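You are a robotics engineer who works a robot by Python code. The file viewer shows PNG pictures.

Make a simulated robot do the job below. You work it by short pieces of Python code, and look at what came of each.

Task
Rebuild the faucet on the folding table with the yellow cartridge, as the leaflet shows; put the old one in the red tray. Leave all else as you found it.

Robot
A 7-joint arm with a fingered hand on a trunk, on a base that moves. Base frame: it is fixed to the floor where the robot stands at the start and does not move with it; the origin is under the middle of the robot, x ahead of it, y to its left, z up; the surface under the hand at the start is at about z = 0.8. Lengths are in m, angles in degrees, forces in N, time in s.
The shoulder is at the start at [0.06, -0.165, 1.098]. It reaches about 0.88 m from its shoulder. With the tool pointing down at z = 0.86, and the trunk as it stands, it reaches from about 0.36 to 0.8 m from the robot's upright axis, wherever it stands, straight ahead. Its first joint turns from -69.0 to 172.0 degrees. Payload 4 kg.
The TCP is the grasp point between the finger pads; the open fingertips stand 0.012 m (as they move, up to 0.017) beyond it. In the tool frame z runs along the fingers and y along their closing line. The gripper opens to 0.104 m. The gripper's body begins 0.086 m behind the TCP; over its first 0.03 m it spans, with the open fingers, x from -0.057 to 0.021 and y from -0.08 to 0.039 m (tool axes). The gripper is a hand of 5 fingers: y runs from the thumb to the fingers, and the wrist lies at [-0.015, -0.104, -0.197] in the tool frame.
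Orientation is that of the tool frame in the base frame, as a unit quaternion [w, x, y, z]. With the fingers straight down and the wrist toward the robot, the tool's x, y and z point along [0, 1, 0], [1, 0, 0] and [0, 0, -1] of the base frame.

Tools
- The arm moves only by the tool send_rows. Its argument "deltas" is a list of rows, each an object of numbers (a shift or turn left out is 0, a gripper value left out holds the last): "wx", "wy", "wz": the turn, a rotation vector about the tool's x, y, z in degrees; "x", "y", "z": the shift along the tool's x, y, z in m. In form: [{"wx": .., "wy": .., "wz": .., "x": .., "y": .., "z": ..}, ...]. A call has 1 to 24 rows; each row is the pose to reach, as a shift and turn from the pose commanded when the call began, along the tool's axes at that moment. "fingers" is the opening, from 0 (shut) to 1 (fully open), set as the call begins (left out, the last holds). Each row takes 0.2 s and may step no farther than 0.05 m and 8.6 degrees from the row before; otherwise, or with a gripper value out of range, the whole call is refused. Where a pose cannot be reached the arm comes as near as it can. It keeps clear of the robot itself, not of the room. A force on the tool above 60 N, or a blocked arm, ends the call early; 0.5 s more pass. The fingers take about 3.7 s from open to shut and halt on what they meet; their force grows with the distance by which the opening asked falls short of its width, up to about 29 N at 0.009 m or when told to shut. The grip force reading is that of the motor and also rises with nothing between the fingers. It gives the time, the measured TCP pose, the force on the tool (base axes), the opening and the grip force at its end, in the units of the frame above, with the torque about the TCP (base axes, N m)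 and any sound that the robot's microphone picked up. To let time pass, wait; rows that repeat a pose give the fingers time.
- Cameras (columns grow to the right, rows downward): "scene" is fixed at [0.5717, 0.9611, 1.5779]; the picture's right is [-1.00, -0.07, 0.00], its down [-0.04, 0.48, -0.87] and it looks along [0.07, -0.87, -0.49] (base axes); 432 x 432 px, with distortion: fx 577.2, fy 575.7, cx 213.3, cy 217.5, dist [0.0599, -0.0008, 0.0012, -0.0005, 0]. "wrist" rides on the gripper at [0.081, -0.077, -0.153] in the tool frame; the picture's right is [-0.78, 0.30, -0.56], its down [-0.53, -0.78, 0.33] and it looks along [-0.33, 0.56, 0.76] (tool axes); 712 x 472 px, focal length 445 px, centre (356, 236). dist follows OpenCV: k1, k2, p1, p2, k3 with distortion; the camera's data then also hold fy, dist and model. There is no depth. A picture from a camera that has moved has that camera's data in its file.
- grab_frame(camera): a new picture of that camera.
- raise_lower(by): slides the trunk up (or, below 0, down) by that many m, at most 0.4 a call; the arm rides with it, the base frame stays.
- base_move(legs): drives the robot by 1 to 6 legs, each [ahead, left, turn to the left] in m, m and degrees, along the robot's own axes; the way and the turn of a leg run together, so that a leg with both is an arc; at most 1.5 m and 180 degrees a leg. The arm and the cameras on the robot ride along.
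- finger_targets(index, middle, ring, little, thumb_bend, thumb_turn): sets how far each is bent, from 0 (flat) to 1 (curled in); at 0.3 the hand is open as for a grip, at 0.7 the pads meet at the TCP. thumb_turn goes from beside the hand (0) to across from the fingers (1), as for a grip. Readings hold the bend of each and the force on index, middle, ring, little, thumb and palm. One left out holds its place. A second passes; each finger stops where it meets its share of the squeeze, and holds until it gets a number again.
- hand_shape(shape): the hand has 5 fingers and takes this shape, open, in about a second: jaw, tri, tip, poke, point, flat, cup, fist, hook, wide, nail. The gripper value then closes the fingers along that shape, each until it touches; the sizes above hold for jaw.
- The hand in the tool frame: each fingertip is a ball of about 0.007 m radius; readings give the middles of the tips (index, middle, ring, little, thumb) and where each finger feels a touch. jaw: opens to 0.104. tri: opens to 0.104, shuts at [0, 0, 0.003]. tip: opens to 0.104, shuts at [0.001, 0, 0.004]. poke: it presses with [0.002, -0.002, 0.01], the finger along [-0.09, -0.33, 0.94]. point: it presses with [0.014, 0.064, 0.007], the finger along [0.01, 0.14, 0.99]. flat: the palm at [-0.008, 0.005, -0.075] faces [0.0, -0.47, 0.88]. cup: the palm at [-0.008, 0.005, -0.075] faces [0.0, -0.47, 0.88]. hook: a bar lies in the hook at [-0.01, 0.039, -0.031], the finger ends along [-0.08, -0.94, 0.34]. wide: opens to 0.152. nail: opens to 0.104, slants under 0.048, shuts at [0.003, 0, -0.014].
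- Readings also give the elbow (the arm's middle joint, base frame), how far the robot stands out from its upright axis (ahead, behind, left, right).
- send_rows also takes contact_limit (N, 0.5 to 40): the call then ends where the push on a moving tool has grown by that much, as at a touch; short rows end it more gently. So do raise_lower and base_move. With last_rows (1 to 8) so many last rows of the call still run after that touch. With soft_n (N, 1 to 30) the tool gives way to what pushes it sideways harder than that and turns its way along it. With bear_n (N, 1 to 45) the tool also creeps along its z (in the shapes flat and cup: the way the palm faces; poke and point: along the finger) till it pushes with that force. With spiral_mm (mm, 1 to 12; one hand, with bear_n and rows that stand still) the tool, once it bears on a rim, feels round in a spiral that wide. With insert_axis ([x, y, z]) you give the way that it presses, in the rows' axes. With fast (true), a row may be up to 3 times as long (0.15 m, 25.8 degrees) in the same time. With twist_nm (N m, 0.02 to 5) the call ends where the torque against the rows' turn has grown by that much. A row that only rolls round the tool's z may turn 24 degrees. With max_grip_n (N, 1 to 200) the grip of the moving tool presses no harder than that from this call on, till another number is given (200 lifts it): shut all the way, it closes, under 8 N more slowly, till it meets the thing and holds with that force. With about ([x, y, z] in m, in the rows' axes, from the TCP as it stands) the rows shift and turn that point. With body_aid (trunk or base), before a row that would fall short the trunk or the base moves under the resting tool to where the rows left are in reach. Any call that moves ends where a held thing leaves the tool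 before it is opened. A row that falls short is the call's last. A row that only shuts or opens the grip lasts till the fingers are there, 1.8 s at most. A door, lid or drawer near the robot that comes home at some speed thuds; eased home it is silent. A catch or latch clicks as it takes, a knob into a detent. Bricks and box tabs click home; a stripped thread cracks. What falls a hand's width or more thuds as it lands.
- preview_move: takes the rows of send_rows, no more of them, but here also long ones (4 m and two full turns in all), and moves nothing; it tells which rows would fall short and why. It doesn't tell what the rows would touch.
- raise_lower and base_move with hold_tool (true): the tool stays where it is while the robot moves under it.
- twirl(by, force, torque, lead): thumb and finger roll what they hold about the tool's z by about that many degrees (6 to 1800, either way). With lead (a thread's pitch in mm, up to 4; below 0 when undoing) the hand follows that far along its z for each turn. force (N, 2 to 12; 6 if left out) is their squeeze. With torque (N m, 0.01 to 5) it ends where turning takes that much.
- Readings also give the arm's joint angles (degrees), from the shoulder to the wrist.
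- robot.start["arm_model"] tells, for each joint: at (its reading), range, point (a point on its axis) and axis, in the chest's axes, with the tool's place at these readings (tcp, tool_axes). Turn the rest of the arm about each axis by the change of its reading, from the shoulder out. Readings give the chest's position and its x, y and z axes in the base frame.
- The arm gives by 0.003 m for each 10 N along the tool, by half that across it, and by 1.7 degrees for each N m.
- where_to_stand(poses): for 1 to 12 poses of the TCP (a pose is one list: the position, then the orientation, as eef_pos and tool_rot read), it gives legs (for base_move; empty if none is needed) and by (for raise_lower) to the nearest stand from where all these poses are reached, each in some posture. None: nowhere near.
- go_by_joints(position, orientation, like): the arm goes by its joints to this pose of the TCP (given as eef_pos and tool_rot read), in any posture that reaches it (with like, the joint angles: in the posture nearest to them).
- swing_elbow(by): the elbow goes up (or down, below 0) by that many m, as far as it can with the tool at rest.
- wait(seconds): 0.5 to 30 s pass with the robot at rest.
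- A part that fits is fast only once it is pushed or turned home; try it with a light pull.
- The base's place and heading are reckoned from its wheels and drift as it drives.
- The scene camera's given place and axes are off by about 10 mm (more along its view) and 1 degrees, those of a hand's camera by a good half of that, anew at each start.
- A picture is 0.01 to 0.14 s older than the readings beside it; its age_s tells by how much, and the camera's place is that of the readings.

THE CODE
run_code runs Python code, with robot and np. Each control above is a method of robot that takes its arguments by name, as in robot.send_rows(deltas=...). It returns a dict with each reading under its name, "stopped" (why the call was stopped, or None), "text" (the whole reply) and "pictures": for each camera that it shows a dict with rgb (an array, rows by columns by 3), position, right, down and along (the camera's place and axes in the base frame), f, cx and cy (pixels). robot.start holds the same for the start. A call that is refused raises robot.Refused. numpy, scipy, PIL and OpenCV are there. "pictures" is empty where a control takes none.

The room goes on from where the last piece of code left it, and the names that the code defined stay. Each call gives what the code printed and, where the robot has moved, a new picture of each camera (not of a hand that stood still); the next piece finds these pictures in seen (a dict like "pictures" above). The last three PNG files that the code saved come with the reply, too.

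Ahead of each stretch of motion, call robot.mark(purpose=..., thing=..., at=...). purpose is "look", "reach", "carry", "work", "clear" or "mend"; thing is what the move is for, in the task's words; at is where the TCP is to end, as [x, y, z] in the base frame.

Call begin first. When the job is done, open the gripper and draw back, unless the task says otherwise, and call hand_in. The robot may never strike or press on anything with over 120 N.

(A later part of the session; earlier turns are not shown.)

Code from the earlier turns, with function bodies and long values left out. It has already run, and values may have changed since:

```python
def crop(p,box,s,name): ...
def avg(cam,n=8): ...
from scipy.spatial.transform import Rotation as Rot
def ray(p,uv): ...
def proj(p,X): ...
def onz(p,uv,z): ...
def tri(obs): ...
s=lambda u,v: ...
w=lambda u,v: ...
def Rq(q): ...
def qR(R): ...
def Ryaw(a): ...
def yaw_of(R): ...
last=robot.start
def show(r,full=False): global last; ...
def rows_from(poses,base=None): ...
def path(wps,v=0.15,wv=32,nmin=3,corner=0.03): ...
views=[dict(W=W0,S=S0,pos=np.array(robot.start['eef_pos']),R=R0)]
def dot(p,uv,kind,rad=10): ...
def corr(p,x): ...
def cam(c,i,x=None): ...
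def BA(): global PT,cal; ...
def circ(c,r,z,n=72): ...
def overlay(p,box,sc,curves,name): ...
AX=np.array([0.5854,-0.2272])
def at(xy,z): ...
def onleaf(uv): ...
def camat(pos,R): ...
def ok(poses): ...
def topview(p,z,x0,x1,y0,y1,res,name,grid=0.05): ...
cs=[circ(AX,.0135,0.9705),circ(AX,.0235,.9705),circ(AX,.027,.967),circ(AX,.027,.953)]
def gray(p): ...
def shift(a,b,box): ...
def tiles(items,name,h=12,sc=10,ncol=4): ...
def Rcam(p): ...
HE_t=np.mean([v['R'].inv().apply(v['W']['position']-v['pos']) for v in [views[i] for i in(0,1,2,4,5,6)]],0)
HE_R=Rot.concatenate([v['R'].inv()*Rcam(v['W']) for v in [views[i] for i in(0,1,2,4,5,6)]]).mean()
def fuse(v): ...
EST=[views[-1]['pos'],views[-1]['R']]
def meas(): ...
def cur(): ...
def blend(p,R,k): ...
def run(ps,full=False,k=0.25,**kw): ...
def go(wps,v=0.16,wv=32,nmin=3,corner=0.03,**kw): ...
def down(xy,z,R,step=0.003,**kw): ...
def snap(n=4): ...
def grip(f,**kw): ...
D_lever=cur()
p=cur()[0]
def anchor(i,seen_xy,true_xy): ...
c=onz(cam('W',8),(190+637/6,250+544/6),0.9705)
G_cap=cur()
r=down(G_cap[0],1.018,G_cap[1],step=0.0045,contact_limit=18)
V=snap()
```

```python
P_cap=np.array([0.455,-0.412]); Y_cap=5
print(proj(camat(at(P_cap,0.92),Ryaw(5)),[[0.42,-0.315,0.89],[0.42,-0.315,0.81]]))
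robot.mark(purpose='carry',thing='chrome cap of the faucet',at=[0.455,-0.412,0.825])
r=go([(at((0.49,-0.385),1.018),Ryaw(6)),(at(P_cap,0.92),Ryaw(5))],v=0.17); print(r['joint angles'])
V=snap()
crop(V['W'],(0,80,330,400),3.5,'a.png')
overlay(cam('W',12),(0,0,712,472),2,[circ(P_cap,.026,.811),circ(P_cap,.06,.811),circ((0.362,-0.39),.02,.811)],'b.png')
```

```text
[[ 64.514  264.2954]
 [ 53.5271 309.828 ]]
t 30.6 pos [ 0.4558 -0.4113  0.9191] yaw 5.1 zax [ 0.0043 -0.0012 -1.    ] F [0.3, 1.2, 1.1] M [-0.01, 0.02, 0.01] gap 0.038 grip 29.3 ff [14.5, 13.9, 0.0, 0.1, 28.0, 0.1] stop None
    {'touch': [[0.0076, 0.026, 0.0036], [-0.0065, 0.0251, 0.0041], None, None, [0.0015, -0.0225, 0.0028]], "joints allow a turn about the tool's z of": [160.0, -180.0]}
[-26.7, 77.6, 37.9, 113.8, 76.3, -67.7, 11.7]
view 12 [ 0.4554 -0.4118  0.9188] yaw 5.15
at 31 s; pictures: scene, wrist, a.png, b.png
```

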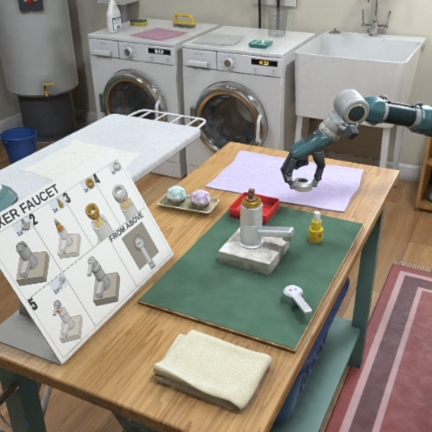

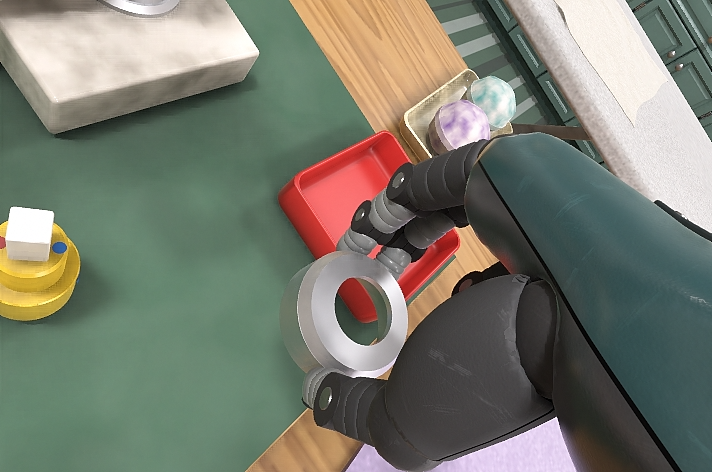

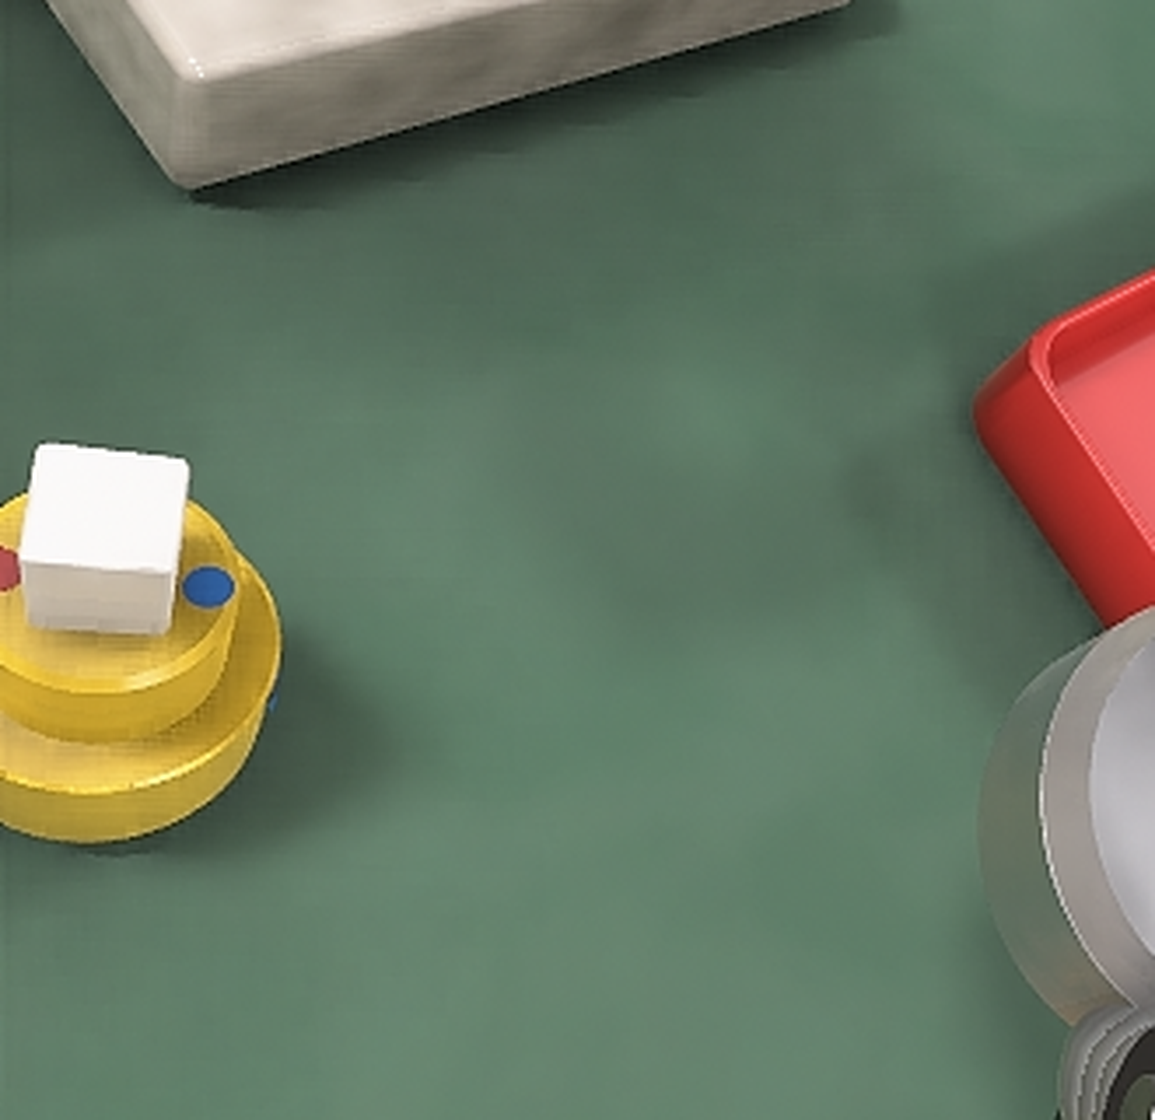

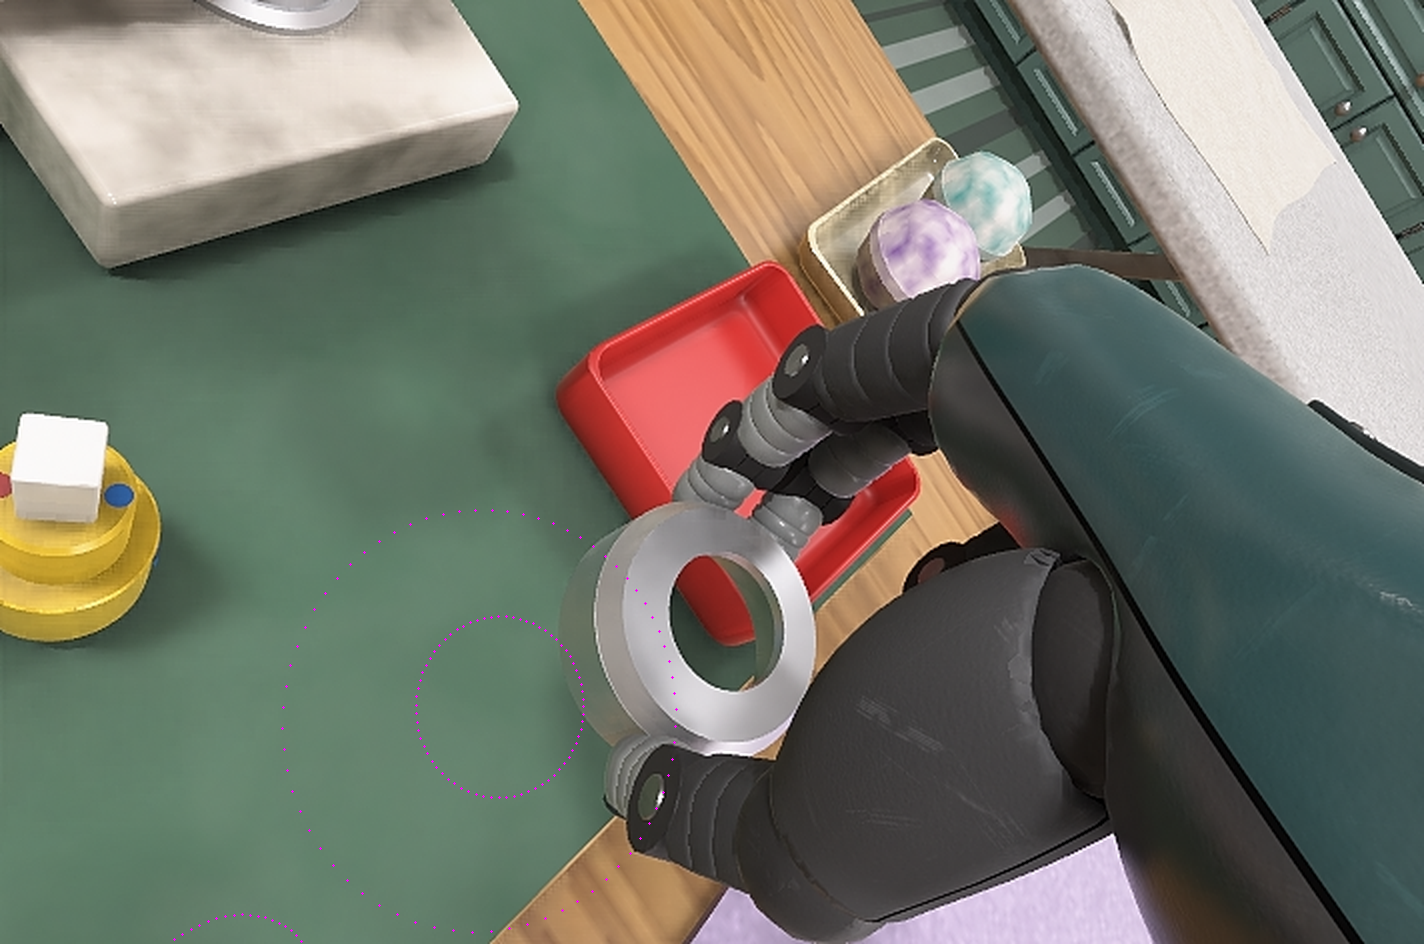

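```python
r=go([(at(P_cap,0.833),Ryaw(5))],v=0.14)
r=down(P_cap,0.815,Ryaw(5),step=0.002,contact_limit=3)
V=snap(2); D_cap=cur(); print(D_cap[0])
assert r['stopped']
robot.mark(purpose='clear',thing='chrome cap of the faucet',at=[0.455,-0.412,0.92])
r=grip(0.68)
V=snap()
crop(views[-2]['W'],(250,220,450,410),5,'a.png');crop(V['W'],(250,220,450,410),5,'b.png')
csr=[circ(AX,.0265,.952),circ(AX,.021,.952),circ(AX,.021,.964),circ(AX,.0135,.964)]
overlay(cam('W',11),(190,270,340,410),7,csr,'c.png')
```

```text
t 32.3 pos [ 0.4539 -0.4135  0.8338] yaw 4.9 zax [ 0.0015 -0.0014 -1.    ] F [0.2, 0.5, 0.4] M [-0.02, 0.0, -0.03] gap 0.038 grip 28.9 ff [14.3, 14.0, 0.1, 0.1, 28.0, 0.0] stop None
    {'touch': [[0.0082, 0.0259, 0.0035], [-0.0079, 0.0243, 0.0043], None, None, [0.0009, -0.0234, 0.0032]], "joints allow a turn about the tool's z of": [180.0, -170.0]}
t 34.2 pos [ 0.4553 -0.4126  0.8257] yaw 4.9 zax [ 0.0043 -0.0012 -1.    ] F [-0.3, 0.3, 1.1] M [-0.03, -0.05, 0.0] gap 0.038 grip 28.5 ff [14.0, 15.4, 0.0, 0.0, 28.0, 0.0] stop stopped in row 7: the force on the tool changed by as much as was asked; the commanded pose now lies on the row's line, as far along as the tool got
    {'touch': [[0.008, 0.0262, 0.0037], [-0.0065, 0.0261, 0.0041], None, None, [0.0, -0.0237, 0.0037]], "joints allow a turn about the tool's z of": [180.0, -170.0], 'stopped in row 7': "the force on the tool changed by as much as was asked; the commanded pose now lies on the row's line, as far along as the tool got"}
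view 13 [ 0.455  -0.4125  0.8255] yaw 5.04
[ 0.4551 -0.4122  0.8257]
t 35.9 pos [ 0.4542 -0.4129  0.8245] yaw 4.9 zax [ 0.0015 -0.0014 -1.    ] F [0.1, 0.2, 0.2] M [0.02, -0.02, 0.02] gap 0.071 grip 0.1 ff [0.0, 0.1, 0.0, 0.1, 0.0, 0.0] stop None
    {'mean force': [0.15, 0.07, 0.69], "joints allow a turn about the tool's z of": [180.0, -170.0]}
view 14 [ 0.4541 -0.4131  0.8247] yaw 5.08
at 36 s; pictures: scene, wrist, a.png, b.png, c.png
```

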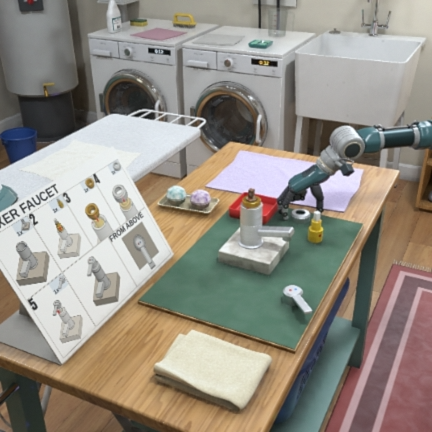

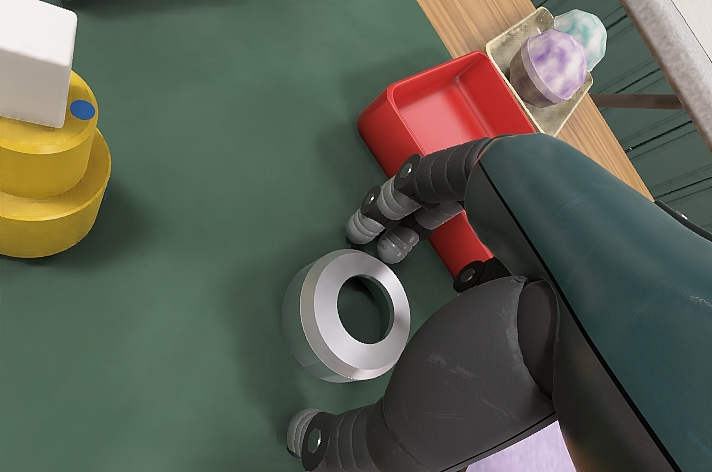

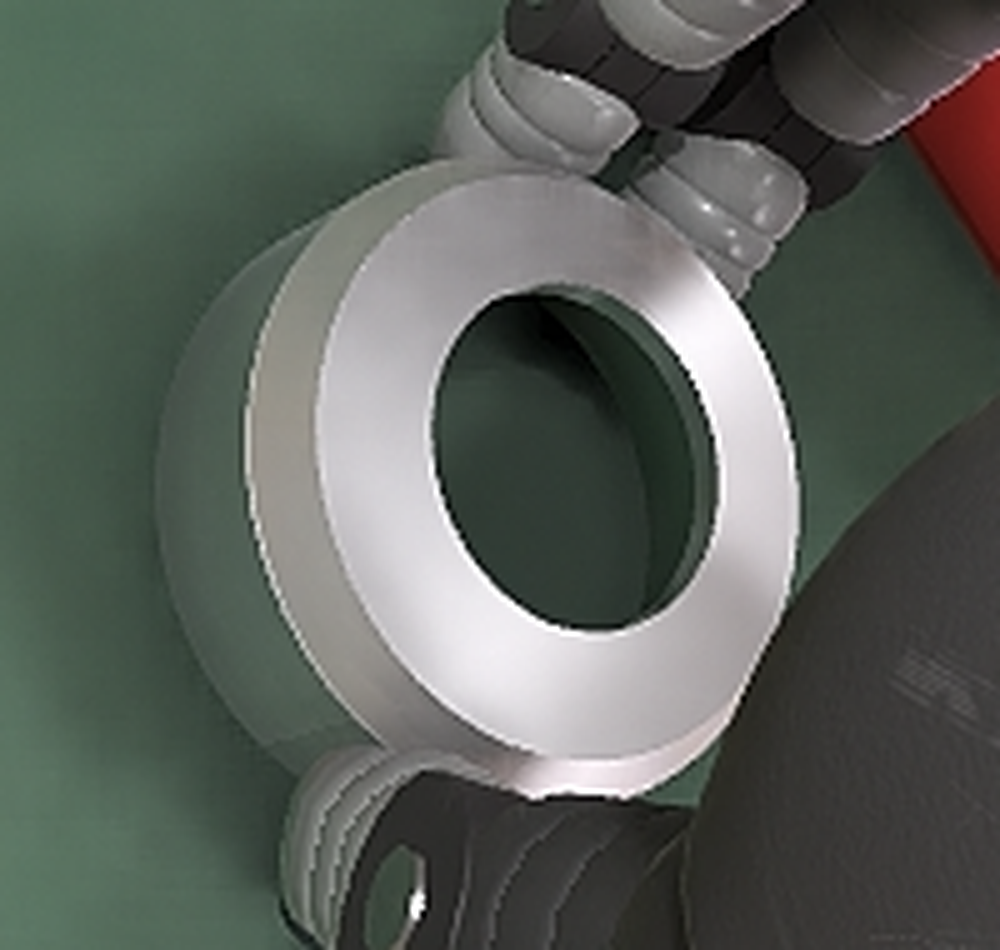

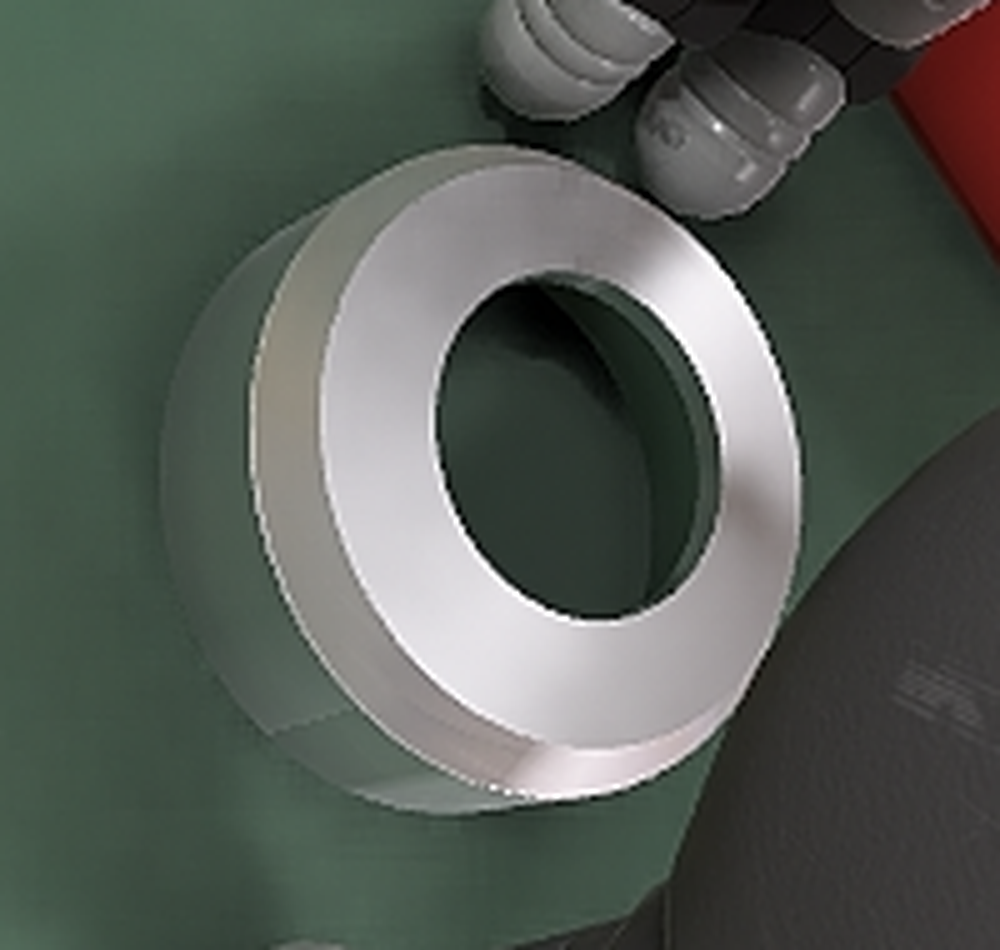

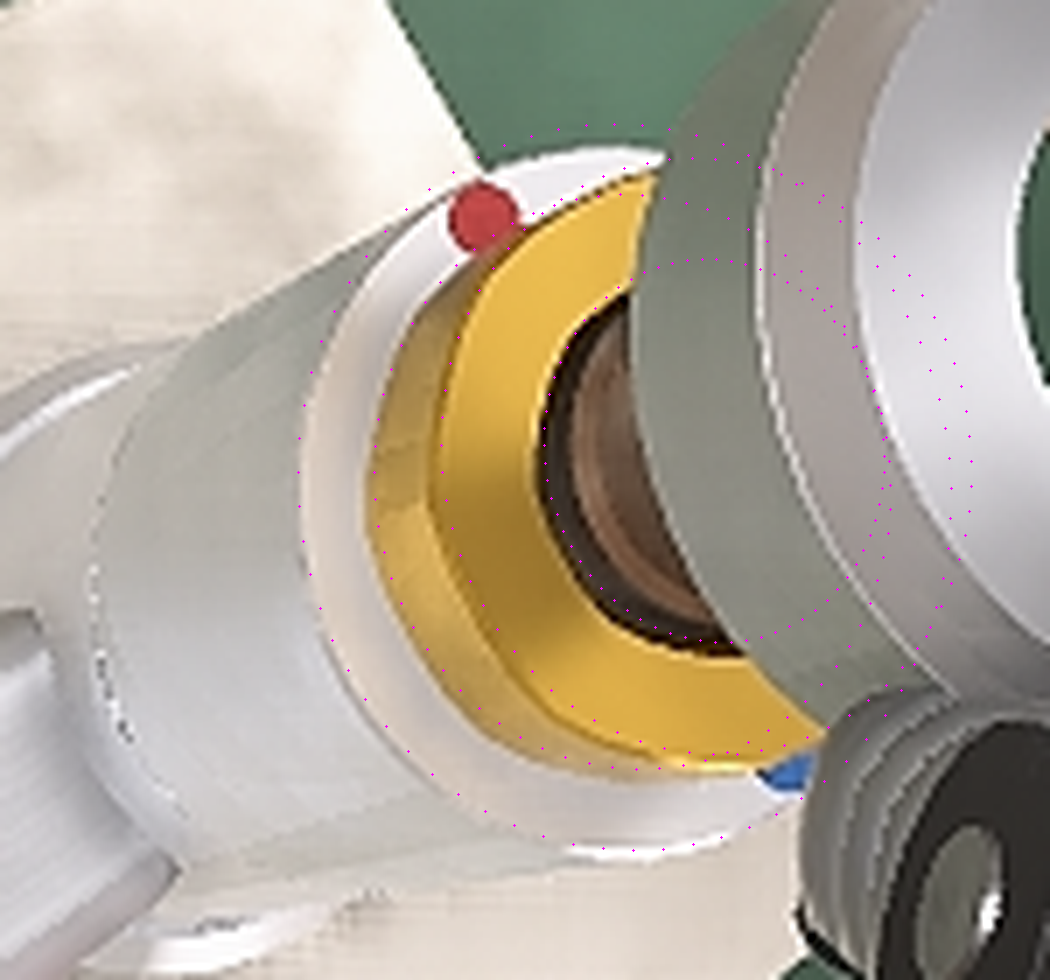

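```python
robot.mark(purpose='reach',thing='brass ring of the faucet',at=[0.5854,-0.2272,0.964])
p=cur()[0]
r=go([(at(p,0.93),Ryaw(5)),(at((0.49,-0.37),1.018),Ryaw(6)),(at(AX,1.018),Ryaw(10))],v=0.18,fingers=0.66); print(r['joint angles'])
V=snap()
overlay(cam('W',15),(200,270,360,410),7,csr,'a.png')
_=topview(cam('W',15),0.963,0.55,0.62,-0.262,-0.192,0.00008,'b.png',0.01)
overlay(cam('S',15),(230,175,275,225),18,csr,'c.png')
```

```text
t 39.0 pos [ 0.5869 -0.2263  1.0158] yaw 9.7 zax [ 0.  0. -1.] F [0.3, 0.0, -0.4] M [0.04, -0.01, 0.0] gap 0.0687 grip 0.0 ff [0.0, 0.0, 0.0, 0.0, 0.1, 0.0] stop None
    {"joints allow a turn about the tool's z of": [100.0, -110.0]}
[-41.6, 127.3, 44.2, 102.0, 95.3, -49.0, 35.0]
view 15 [ 0.586  -0.2268  1.0164] yaw 9.76
at 39 s; pictures: scene, wrist, a.png, b.png, c.png
```

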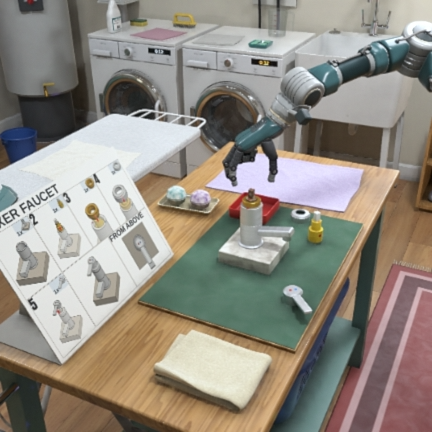

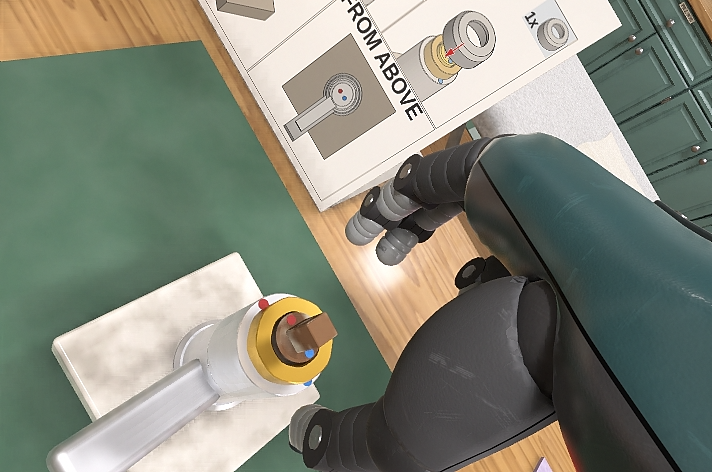

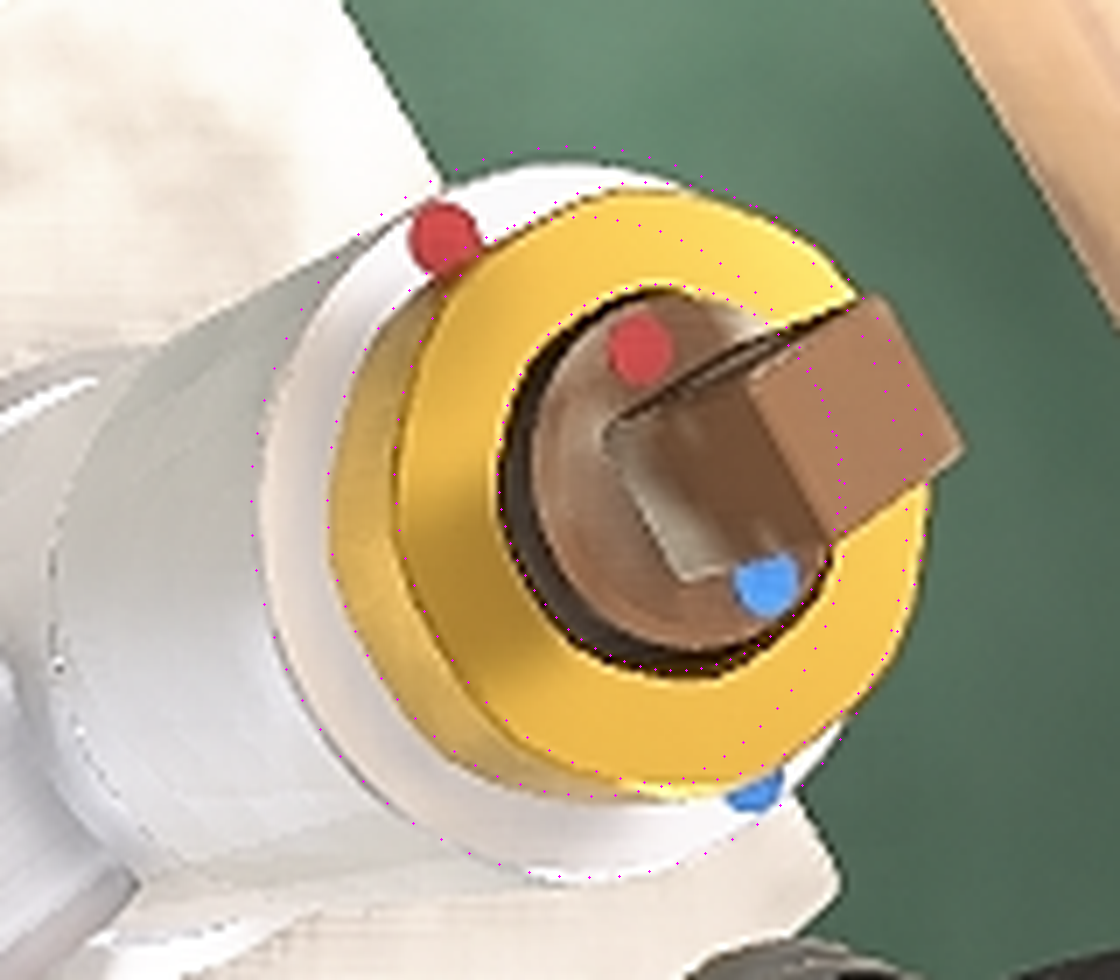

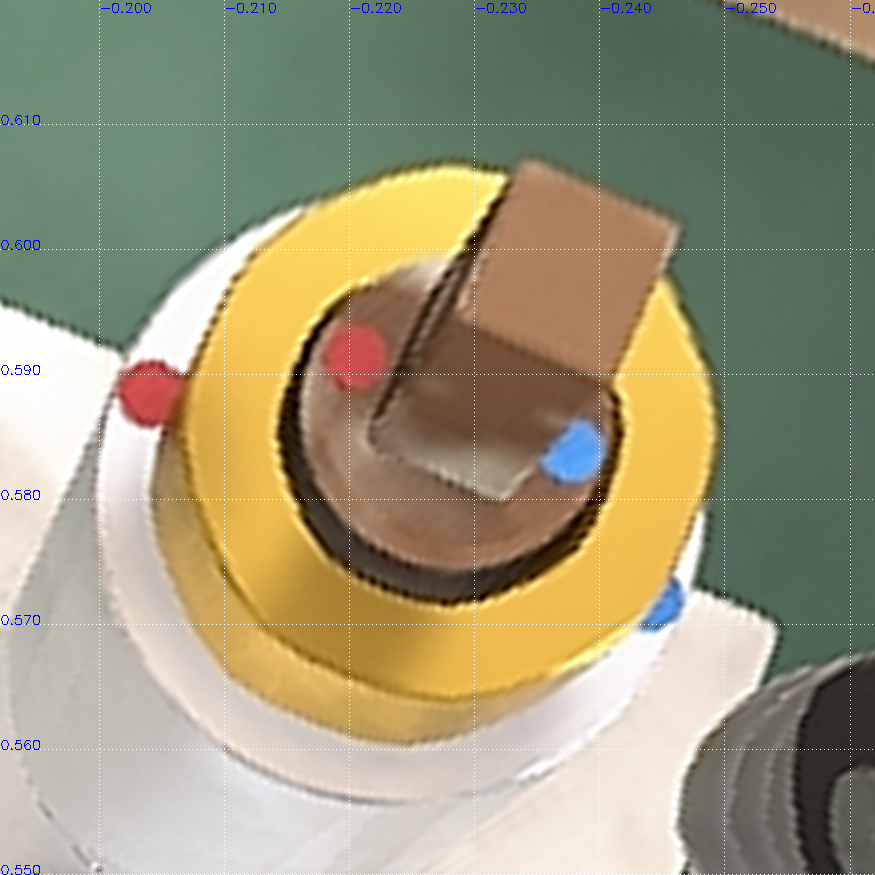

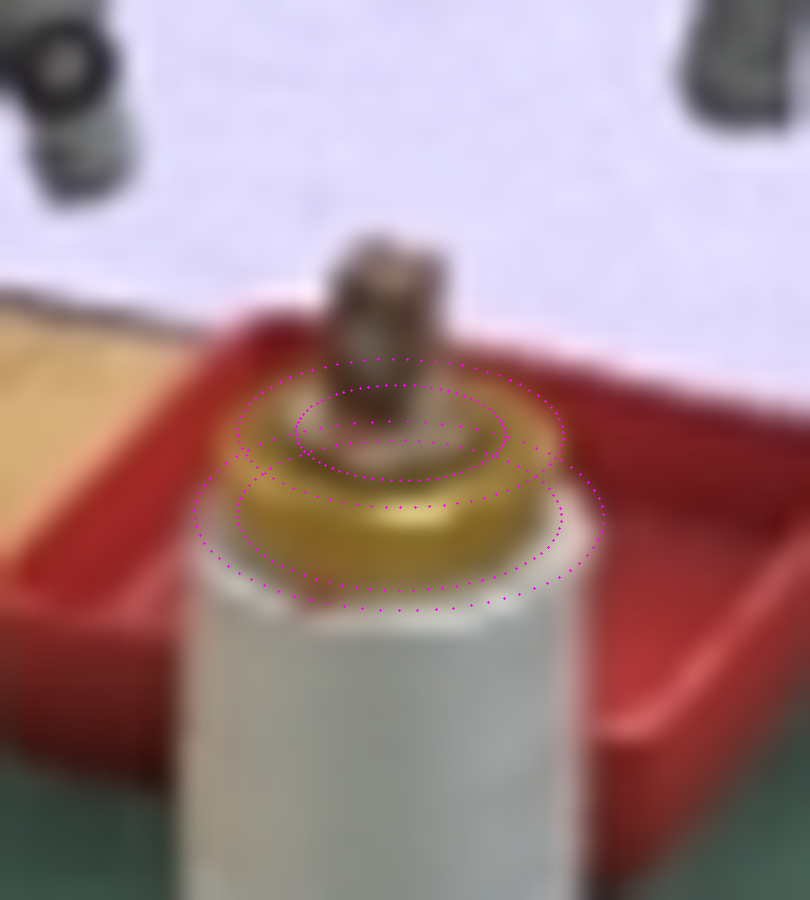

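```python
blend(views[15]['pos']+[0,0.0007,0],views[15]['R'],0.5); print(cur()[0])
r=go([(at(AX,0.9635),Ryaw(10))],v=0.08,fingers=0.58)
V=snap(2)
r=grip(0.0); print(r['fingertips'])
V=snap()
overlay(cam('W',16),(250,220,450,410),5,csr,'a.png')
crop(V['W'],(250,220,450,410),5,'b.png')
crop(V['S'],(220,170,285,230),14,'c.png')
```

```text
[ 0.5859 -0.2265  1.0169]
t 40.5 pos [ 0.587  -0.2279  0.9662] yaw 10.4 zax [-0.0018  0.0041 -1.    ] F [-0.6, 0.1, 0.4] M [0.01, 0.02, 0.02] gap 0.0589 grip 0.0 ff [0.1, 0.1, 0.0, 0.0, 0.0, 0.1] stop None
    {"joints allow a turn about the tool's z of": [100.0, -110.0]}
view 16 [ 0.5858 -0.2278  0.965 ] yaw 10.39
t 42.4 pos [ 0.5854 -0.2283  0.9632] yaw 10.5 zax [-0.0003  0.0028 -1.    ] F [2.8, -1.1, 0.7] M [0.03, 0.03, 0.04] gap 0.031 grip 28.8 ff [15.4, 13.7, 0.0, 0.1, 26.0, 0.0] stop None
    {'mean force': [1.44, 0.28, -0.16], 'touch': [[0.0085, 0.0204, 0.0045], [-0.0081, 0.0204, 0.0036], None, None, [-0.0001, -0.0195, 0.0032]], "joints allow a turn about the tool's z of": [100.0, -110.0]}
[[0.0086, 0.0239, 0.0043], [-0.0096, 0.0244, 0.0046], [-0.0245, -0.0063, -0.0605], [-0.0362, -0.008, -0.0659], [-0.0017, -0.0241, 0.0024]]
view 17 [ 0.5857 -0.2278  0.9639] yaw 10.44
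at 42 s; pictures: scene, wrist, a.png, b.png, c.png
```

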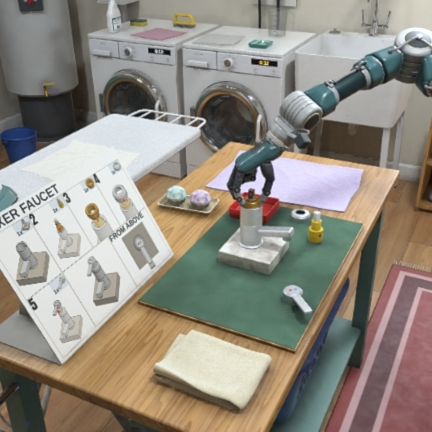

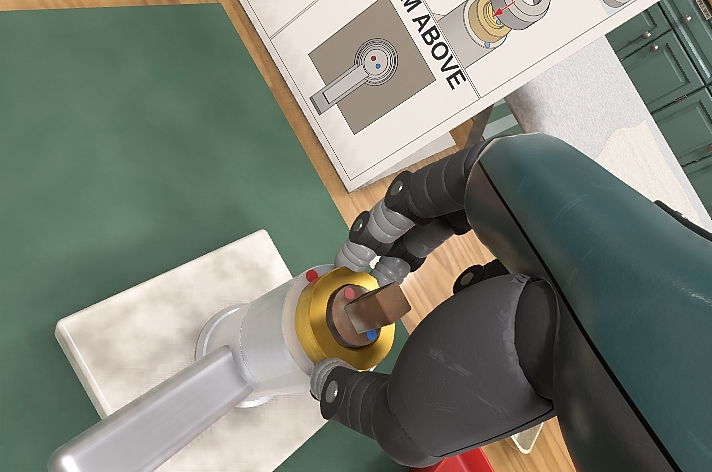

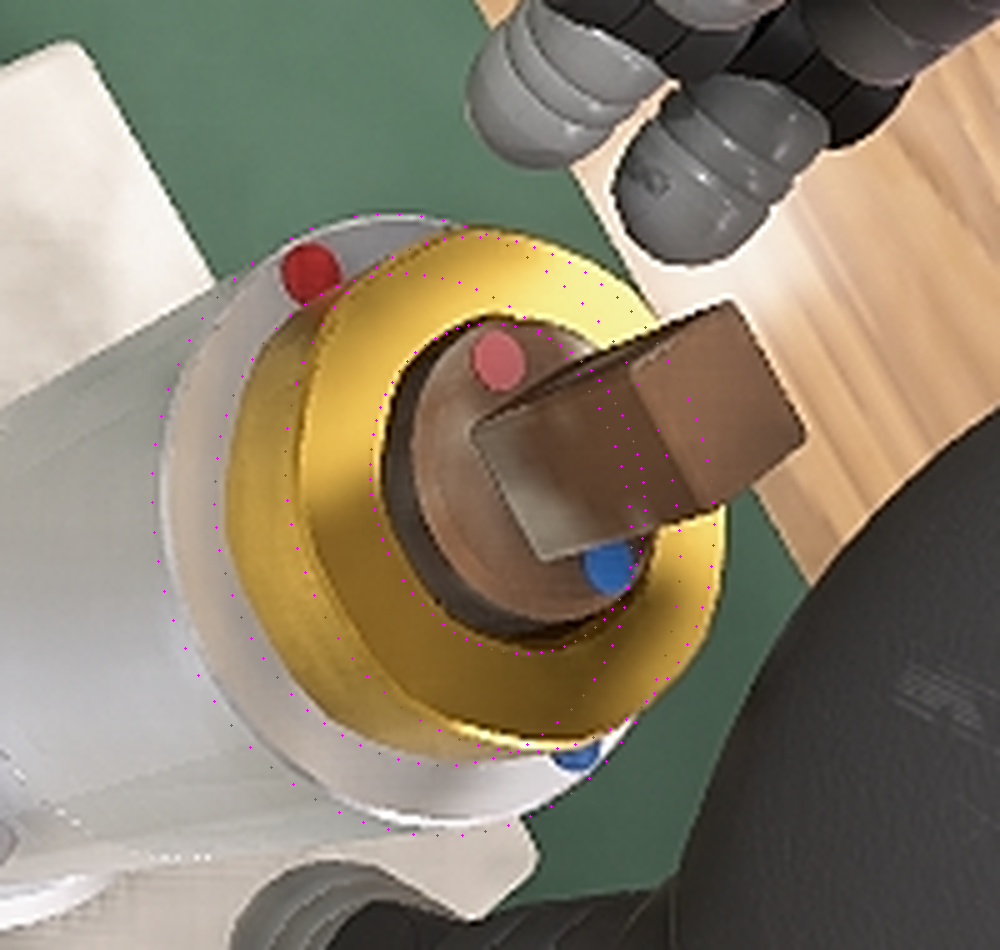

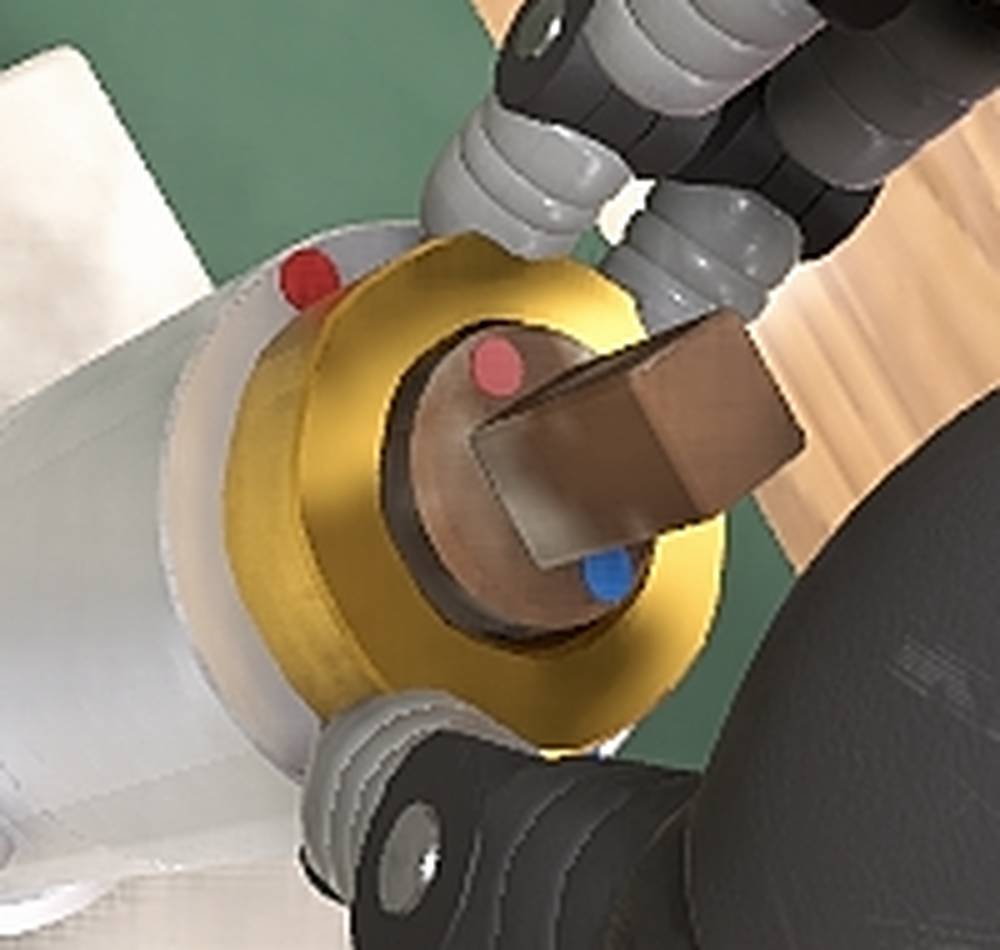

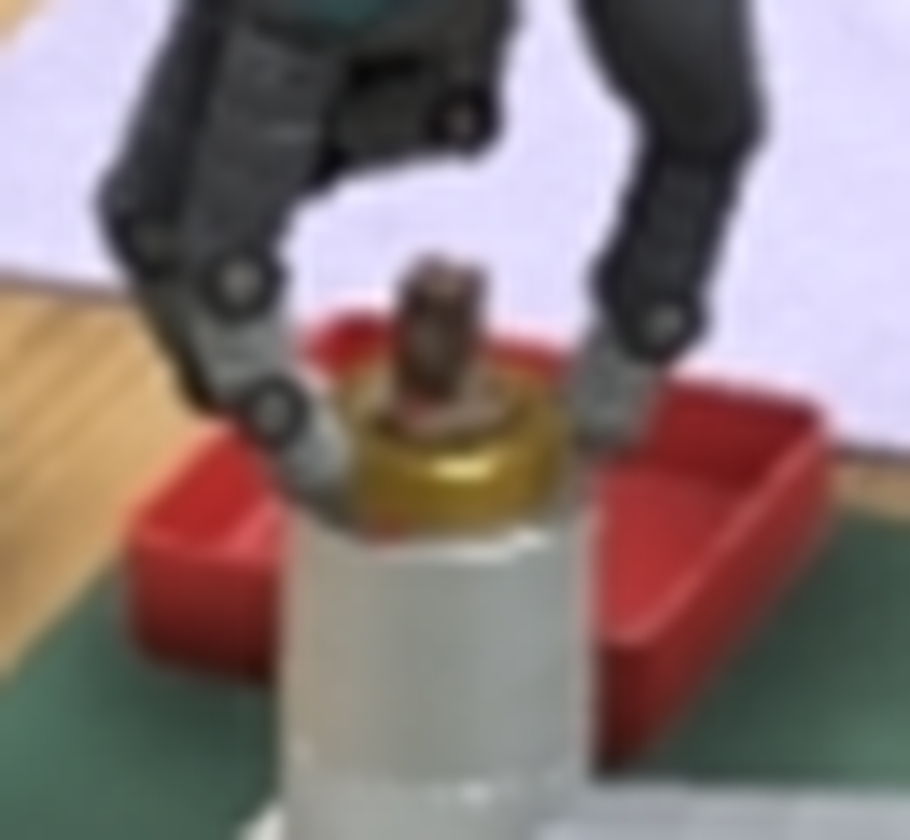

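```python
G_ring=cur(); print(G_ring[0])
robot.mark(purpose='work',thing='brass ring of the faucet',at=[0.5854,-0.2272,1.027])
r=down(G_ring[0],1.027,G_ring[1],step=0.004,contact_limit=14); print(r['text'][-200:])
V=snap()
crop(V['W'],(180,220,450,440),4,'a.png')
crop(V['S'],(210,140,310,270),7,'b.png')
```

```text
[ 0.5858 -0.2274  0.9642]
t 43.8 pos [ 0.5851 -0.228   0.9727] yaw 10.4 zax [ 0.0054  0.0033 -1.    ] F [2.7, -2.8, 9.6] M [-0.01, 0.0, 0.06] gap 0.0251 grip 28.8 ff [22.2, 12.9, 0.0, 0.0, 27.9, 0.0] stop stopped in row 4: the force on the tool changed by as much as was asked; the commanded pose now lies on the row's line, as far along as the tool got
    {'touch': [[0.0072, 0.0199, 0.0097], [-0.0061, 0.0199, 0.0112], None, None, [0.002, -0.0186, 0.01]], "joints allow a turn about the tool's z of": [100.0, -110.0], 'stopped in row 4': "the force on the tool changed by as much as was asked; the commanded pose now lies on the row's line, as far along as the tool got"}
19], [0.0005, 1.0, 0.0032], [0.0019, -0.0032, 1.0]]
stopped in row 4: the force on the tool changed by as much as was asked; the commanded pose now lies on the row's line, as far along as the tool got
view 18 [ 0.5855 -0.2285  0.973 ] yaw 10.39
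at 44 s; pictures: scene, wrist, a.png, b.png
```

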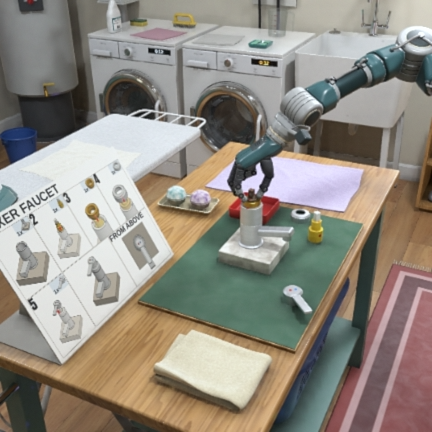

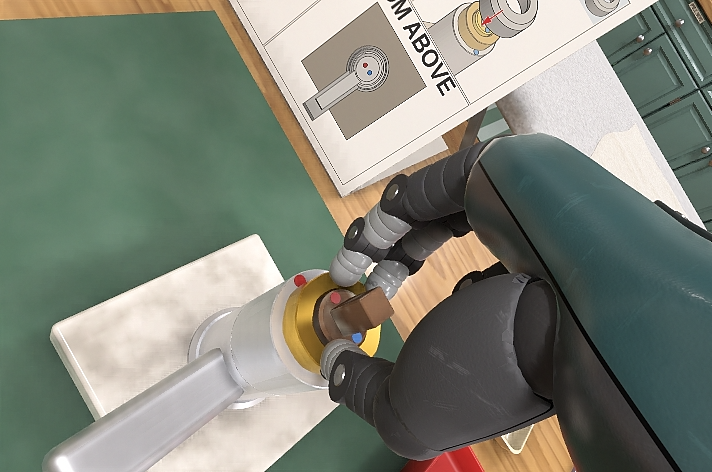

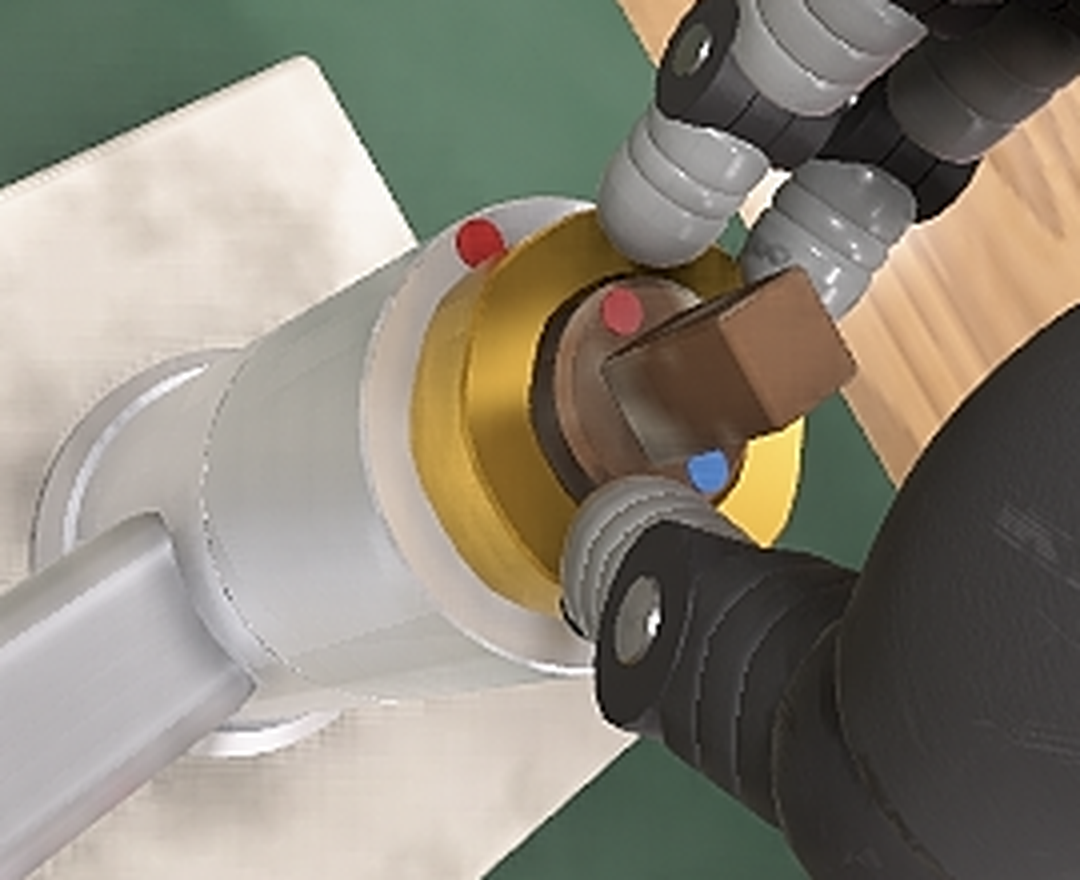

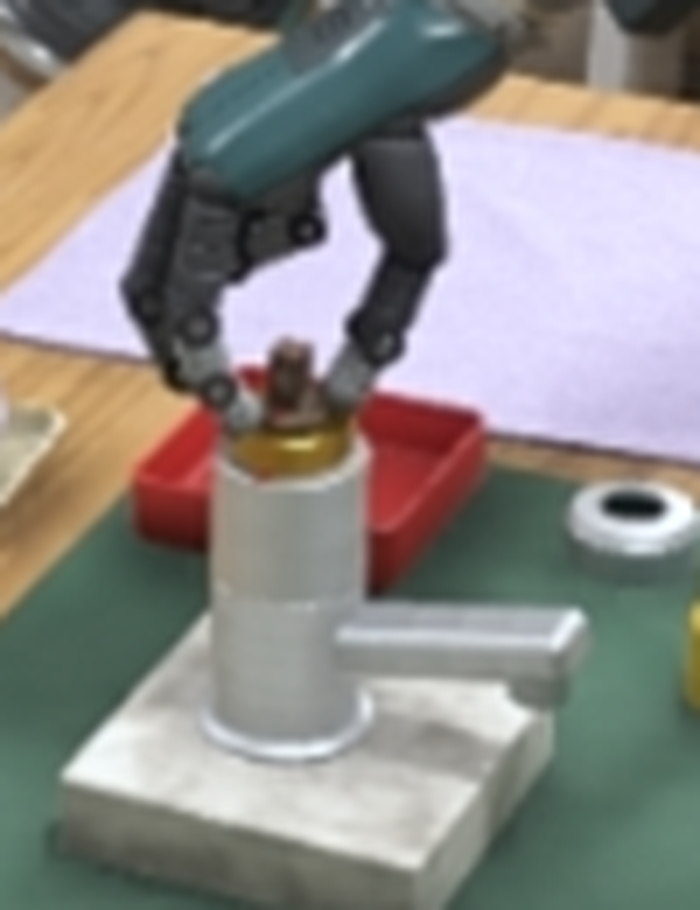

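```python
robot.mark(purpose='reach',thing='brass ring of the faucet',at=[0.5854,-0.2272,0.9633])
r=grip(0.58)
blend(*meas(),0.5); print(cur()[0])
print(robot.preview_move(deltas=rows_from([(at(AX,0.9633),Ryaw(a)) for a in(-10,-40,0,40,80,110)]))['text'])
r=go([(at(AX,0.9633),Ryaw(-40))],wv=38); print(r['joint angles'])
V=snap()
def tv(i,z,name,c=None,h=0.035,res=0.00008):
    c=AX if c is None else c
    return topview(cam('W',i),z,c[0]-h,c[0]+h,c[1]-h,c[1]+h,res,name,0.01)
_=tv(len(views)-1,0.9625,'a.png'); _=tv(16,0.9625,'b.png')
```

```text
t 45.9 pos [ 0.5856 -0.2283  0.9732] yaw 10.4 zax [ 0.0038  0.0046 -1.    ] F [0.1, 0.1, -0.1] M [0.0, 0.0, 0.03] gap 0.0614 grip 0.1 ff [0.1, 0.0, 0.1, 0.0, 0.1, 0.0] stop None
    {'mean force': [0.05, -0.06, 0.06], "joints allow a turn about the tool's z of": [100.0, -110.0]}
[ 0.5856 -0.2279  0.9729]
every row is in reach
fingertips at the last pose, as now bent (base frame): [[0.563, -0.195, 0.954], [0.58, -0.189, 0.954], [0.61, -0.224, 1.014], [0.622, -0.222, 1.02], [0.597, -0.263, 0.955]]
t 48.1 pos [ 0.5842 -0.2263  0.9573] yaw -40.2 zax [-0.0027  0.001  -1.    ] F [-0.1, -0.7, 0.2] M [0.0, 0.01, -0.03] gap 0.0614 grip 0.1 ff [0.0, 0.0, 0.0, 0.1, 0.1, 0.0] stop None
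    {"joints allow a turn about the tool's z of": [40.0, -160.0]}
[-47.4, 141.3, 40.9, 104.6, 78.7, -68.8, 101.4]
view 19 [ 0.5843 -0.2267  0.957 ] yaw -40.18
at 48 s; pictures: scene, wrist, a.png, b.png
```

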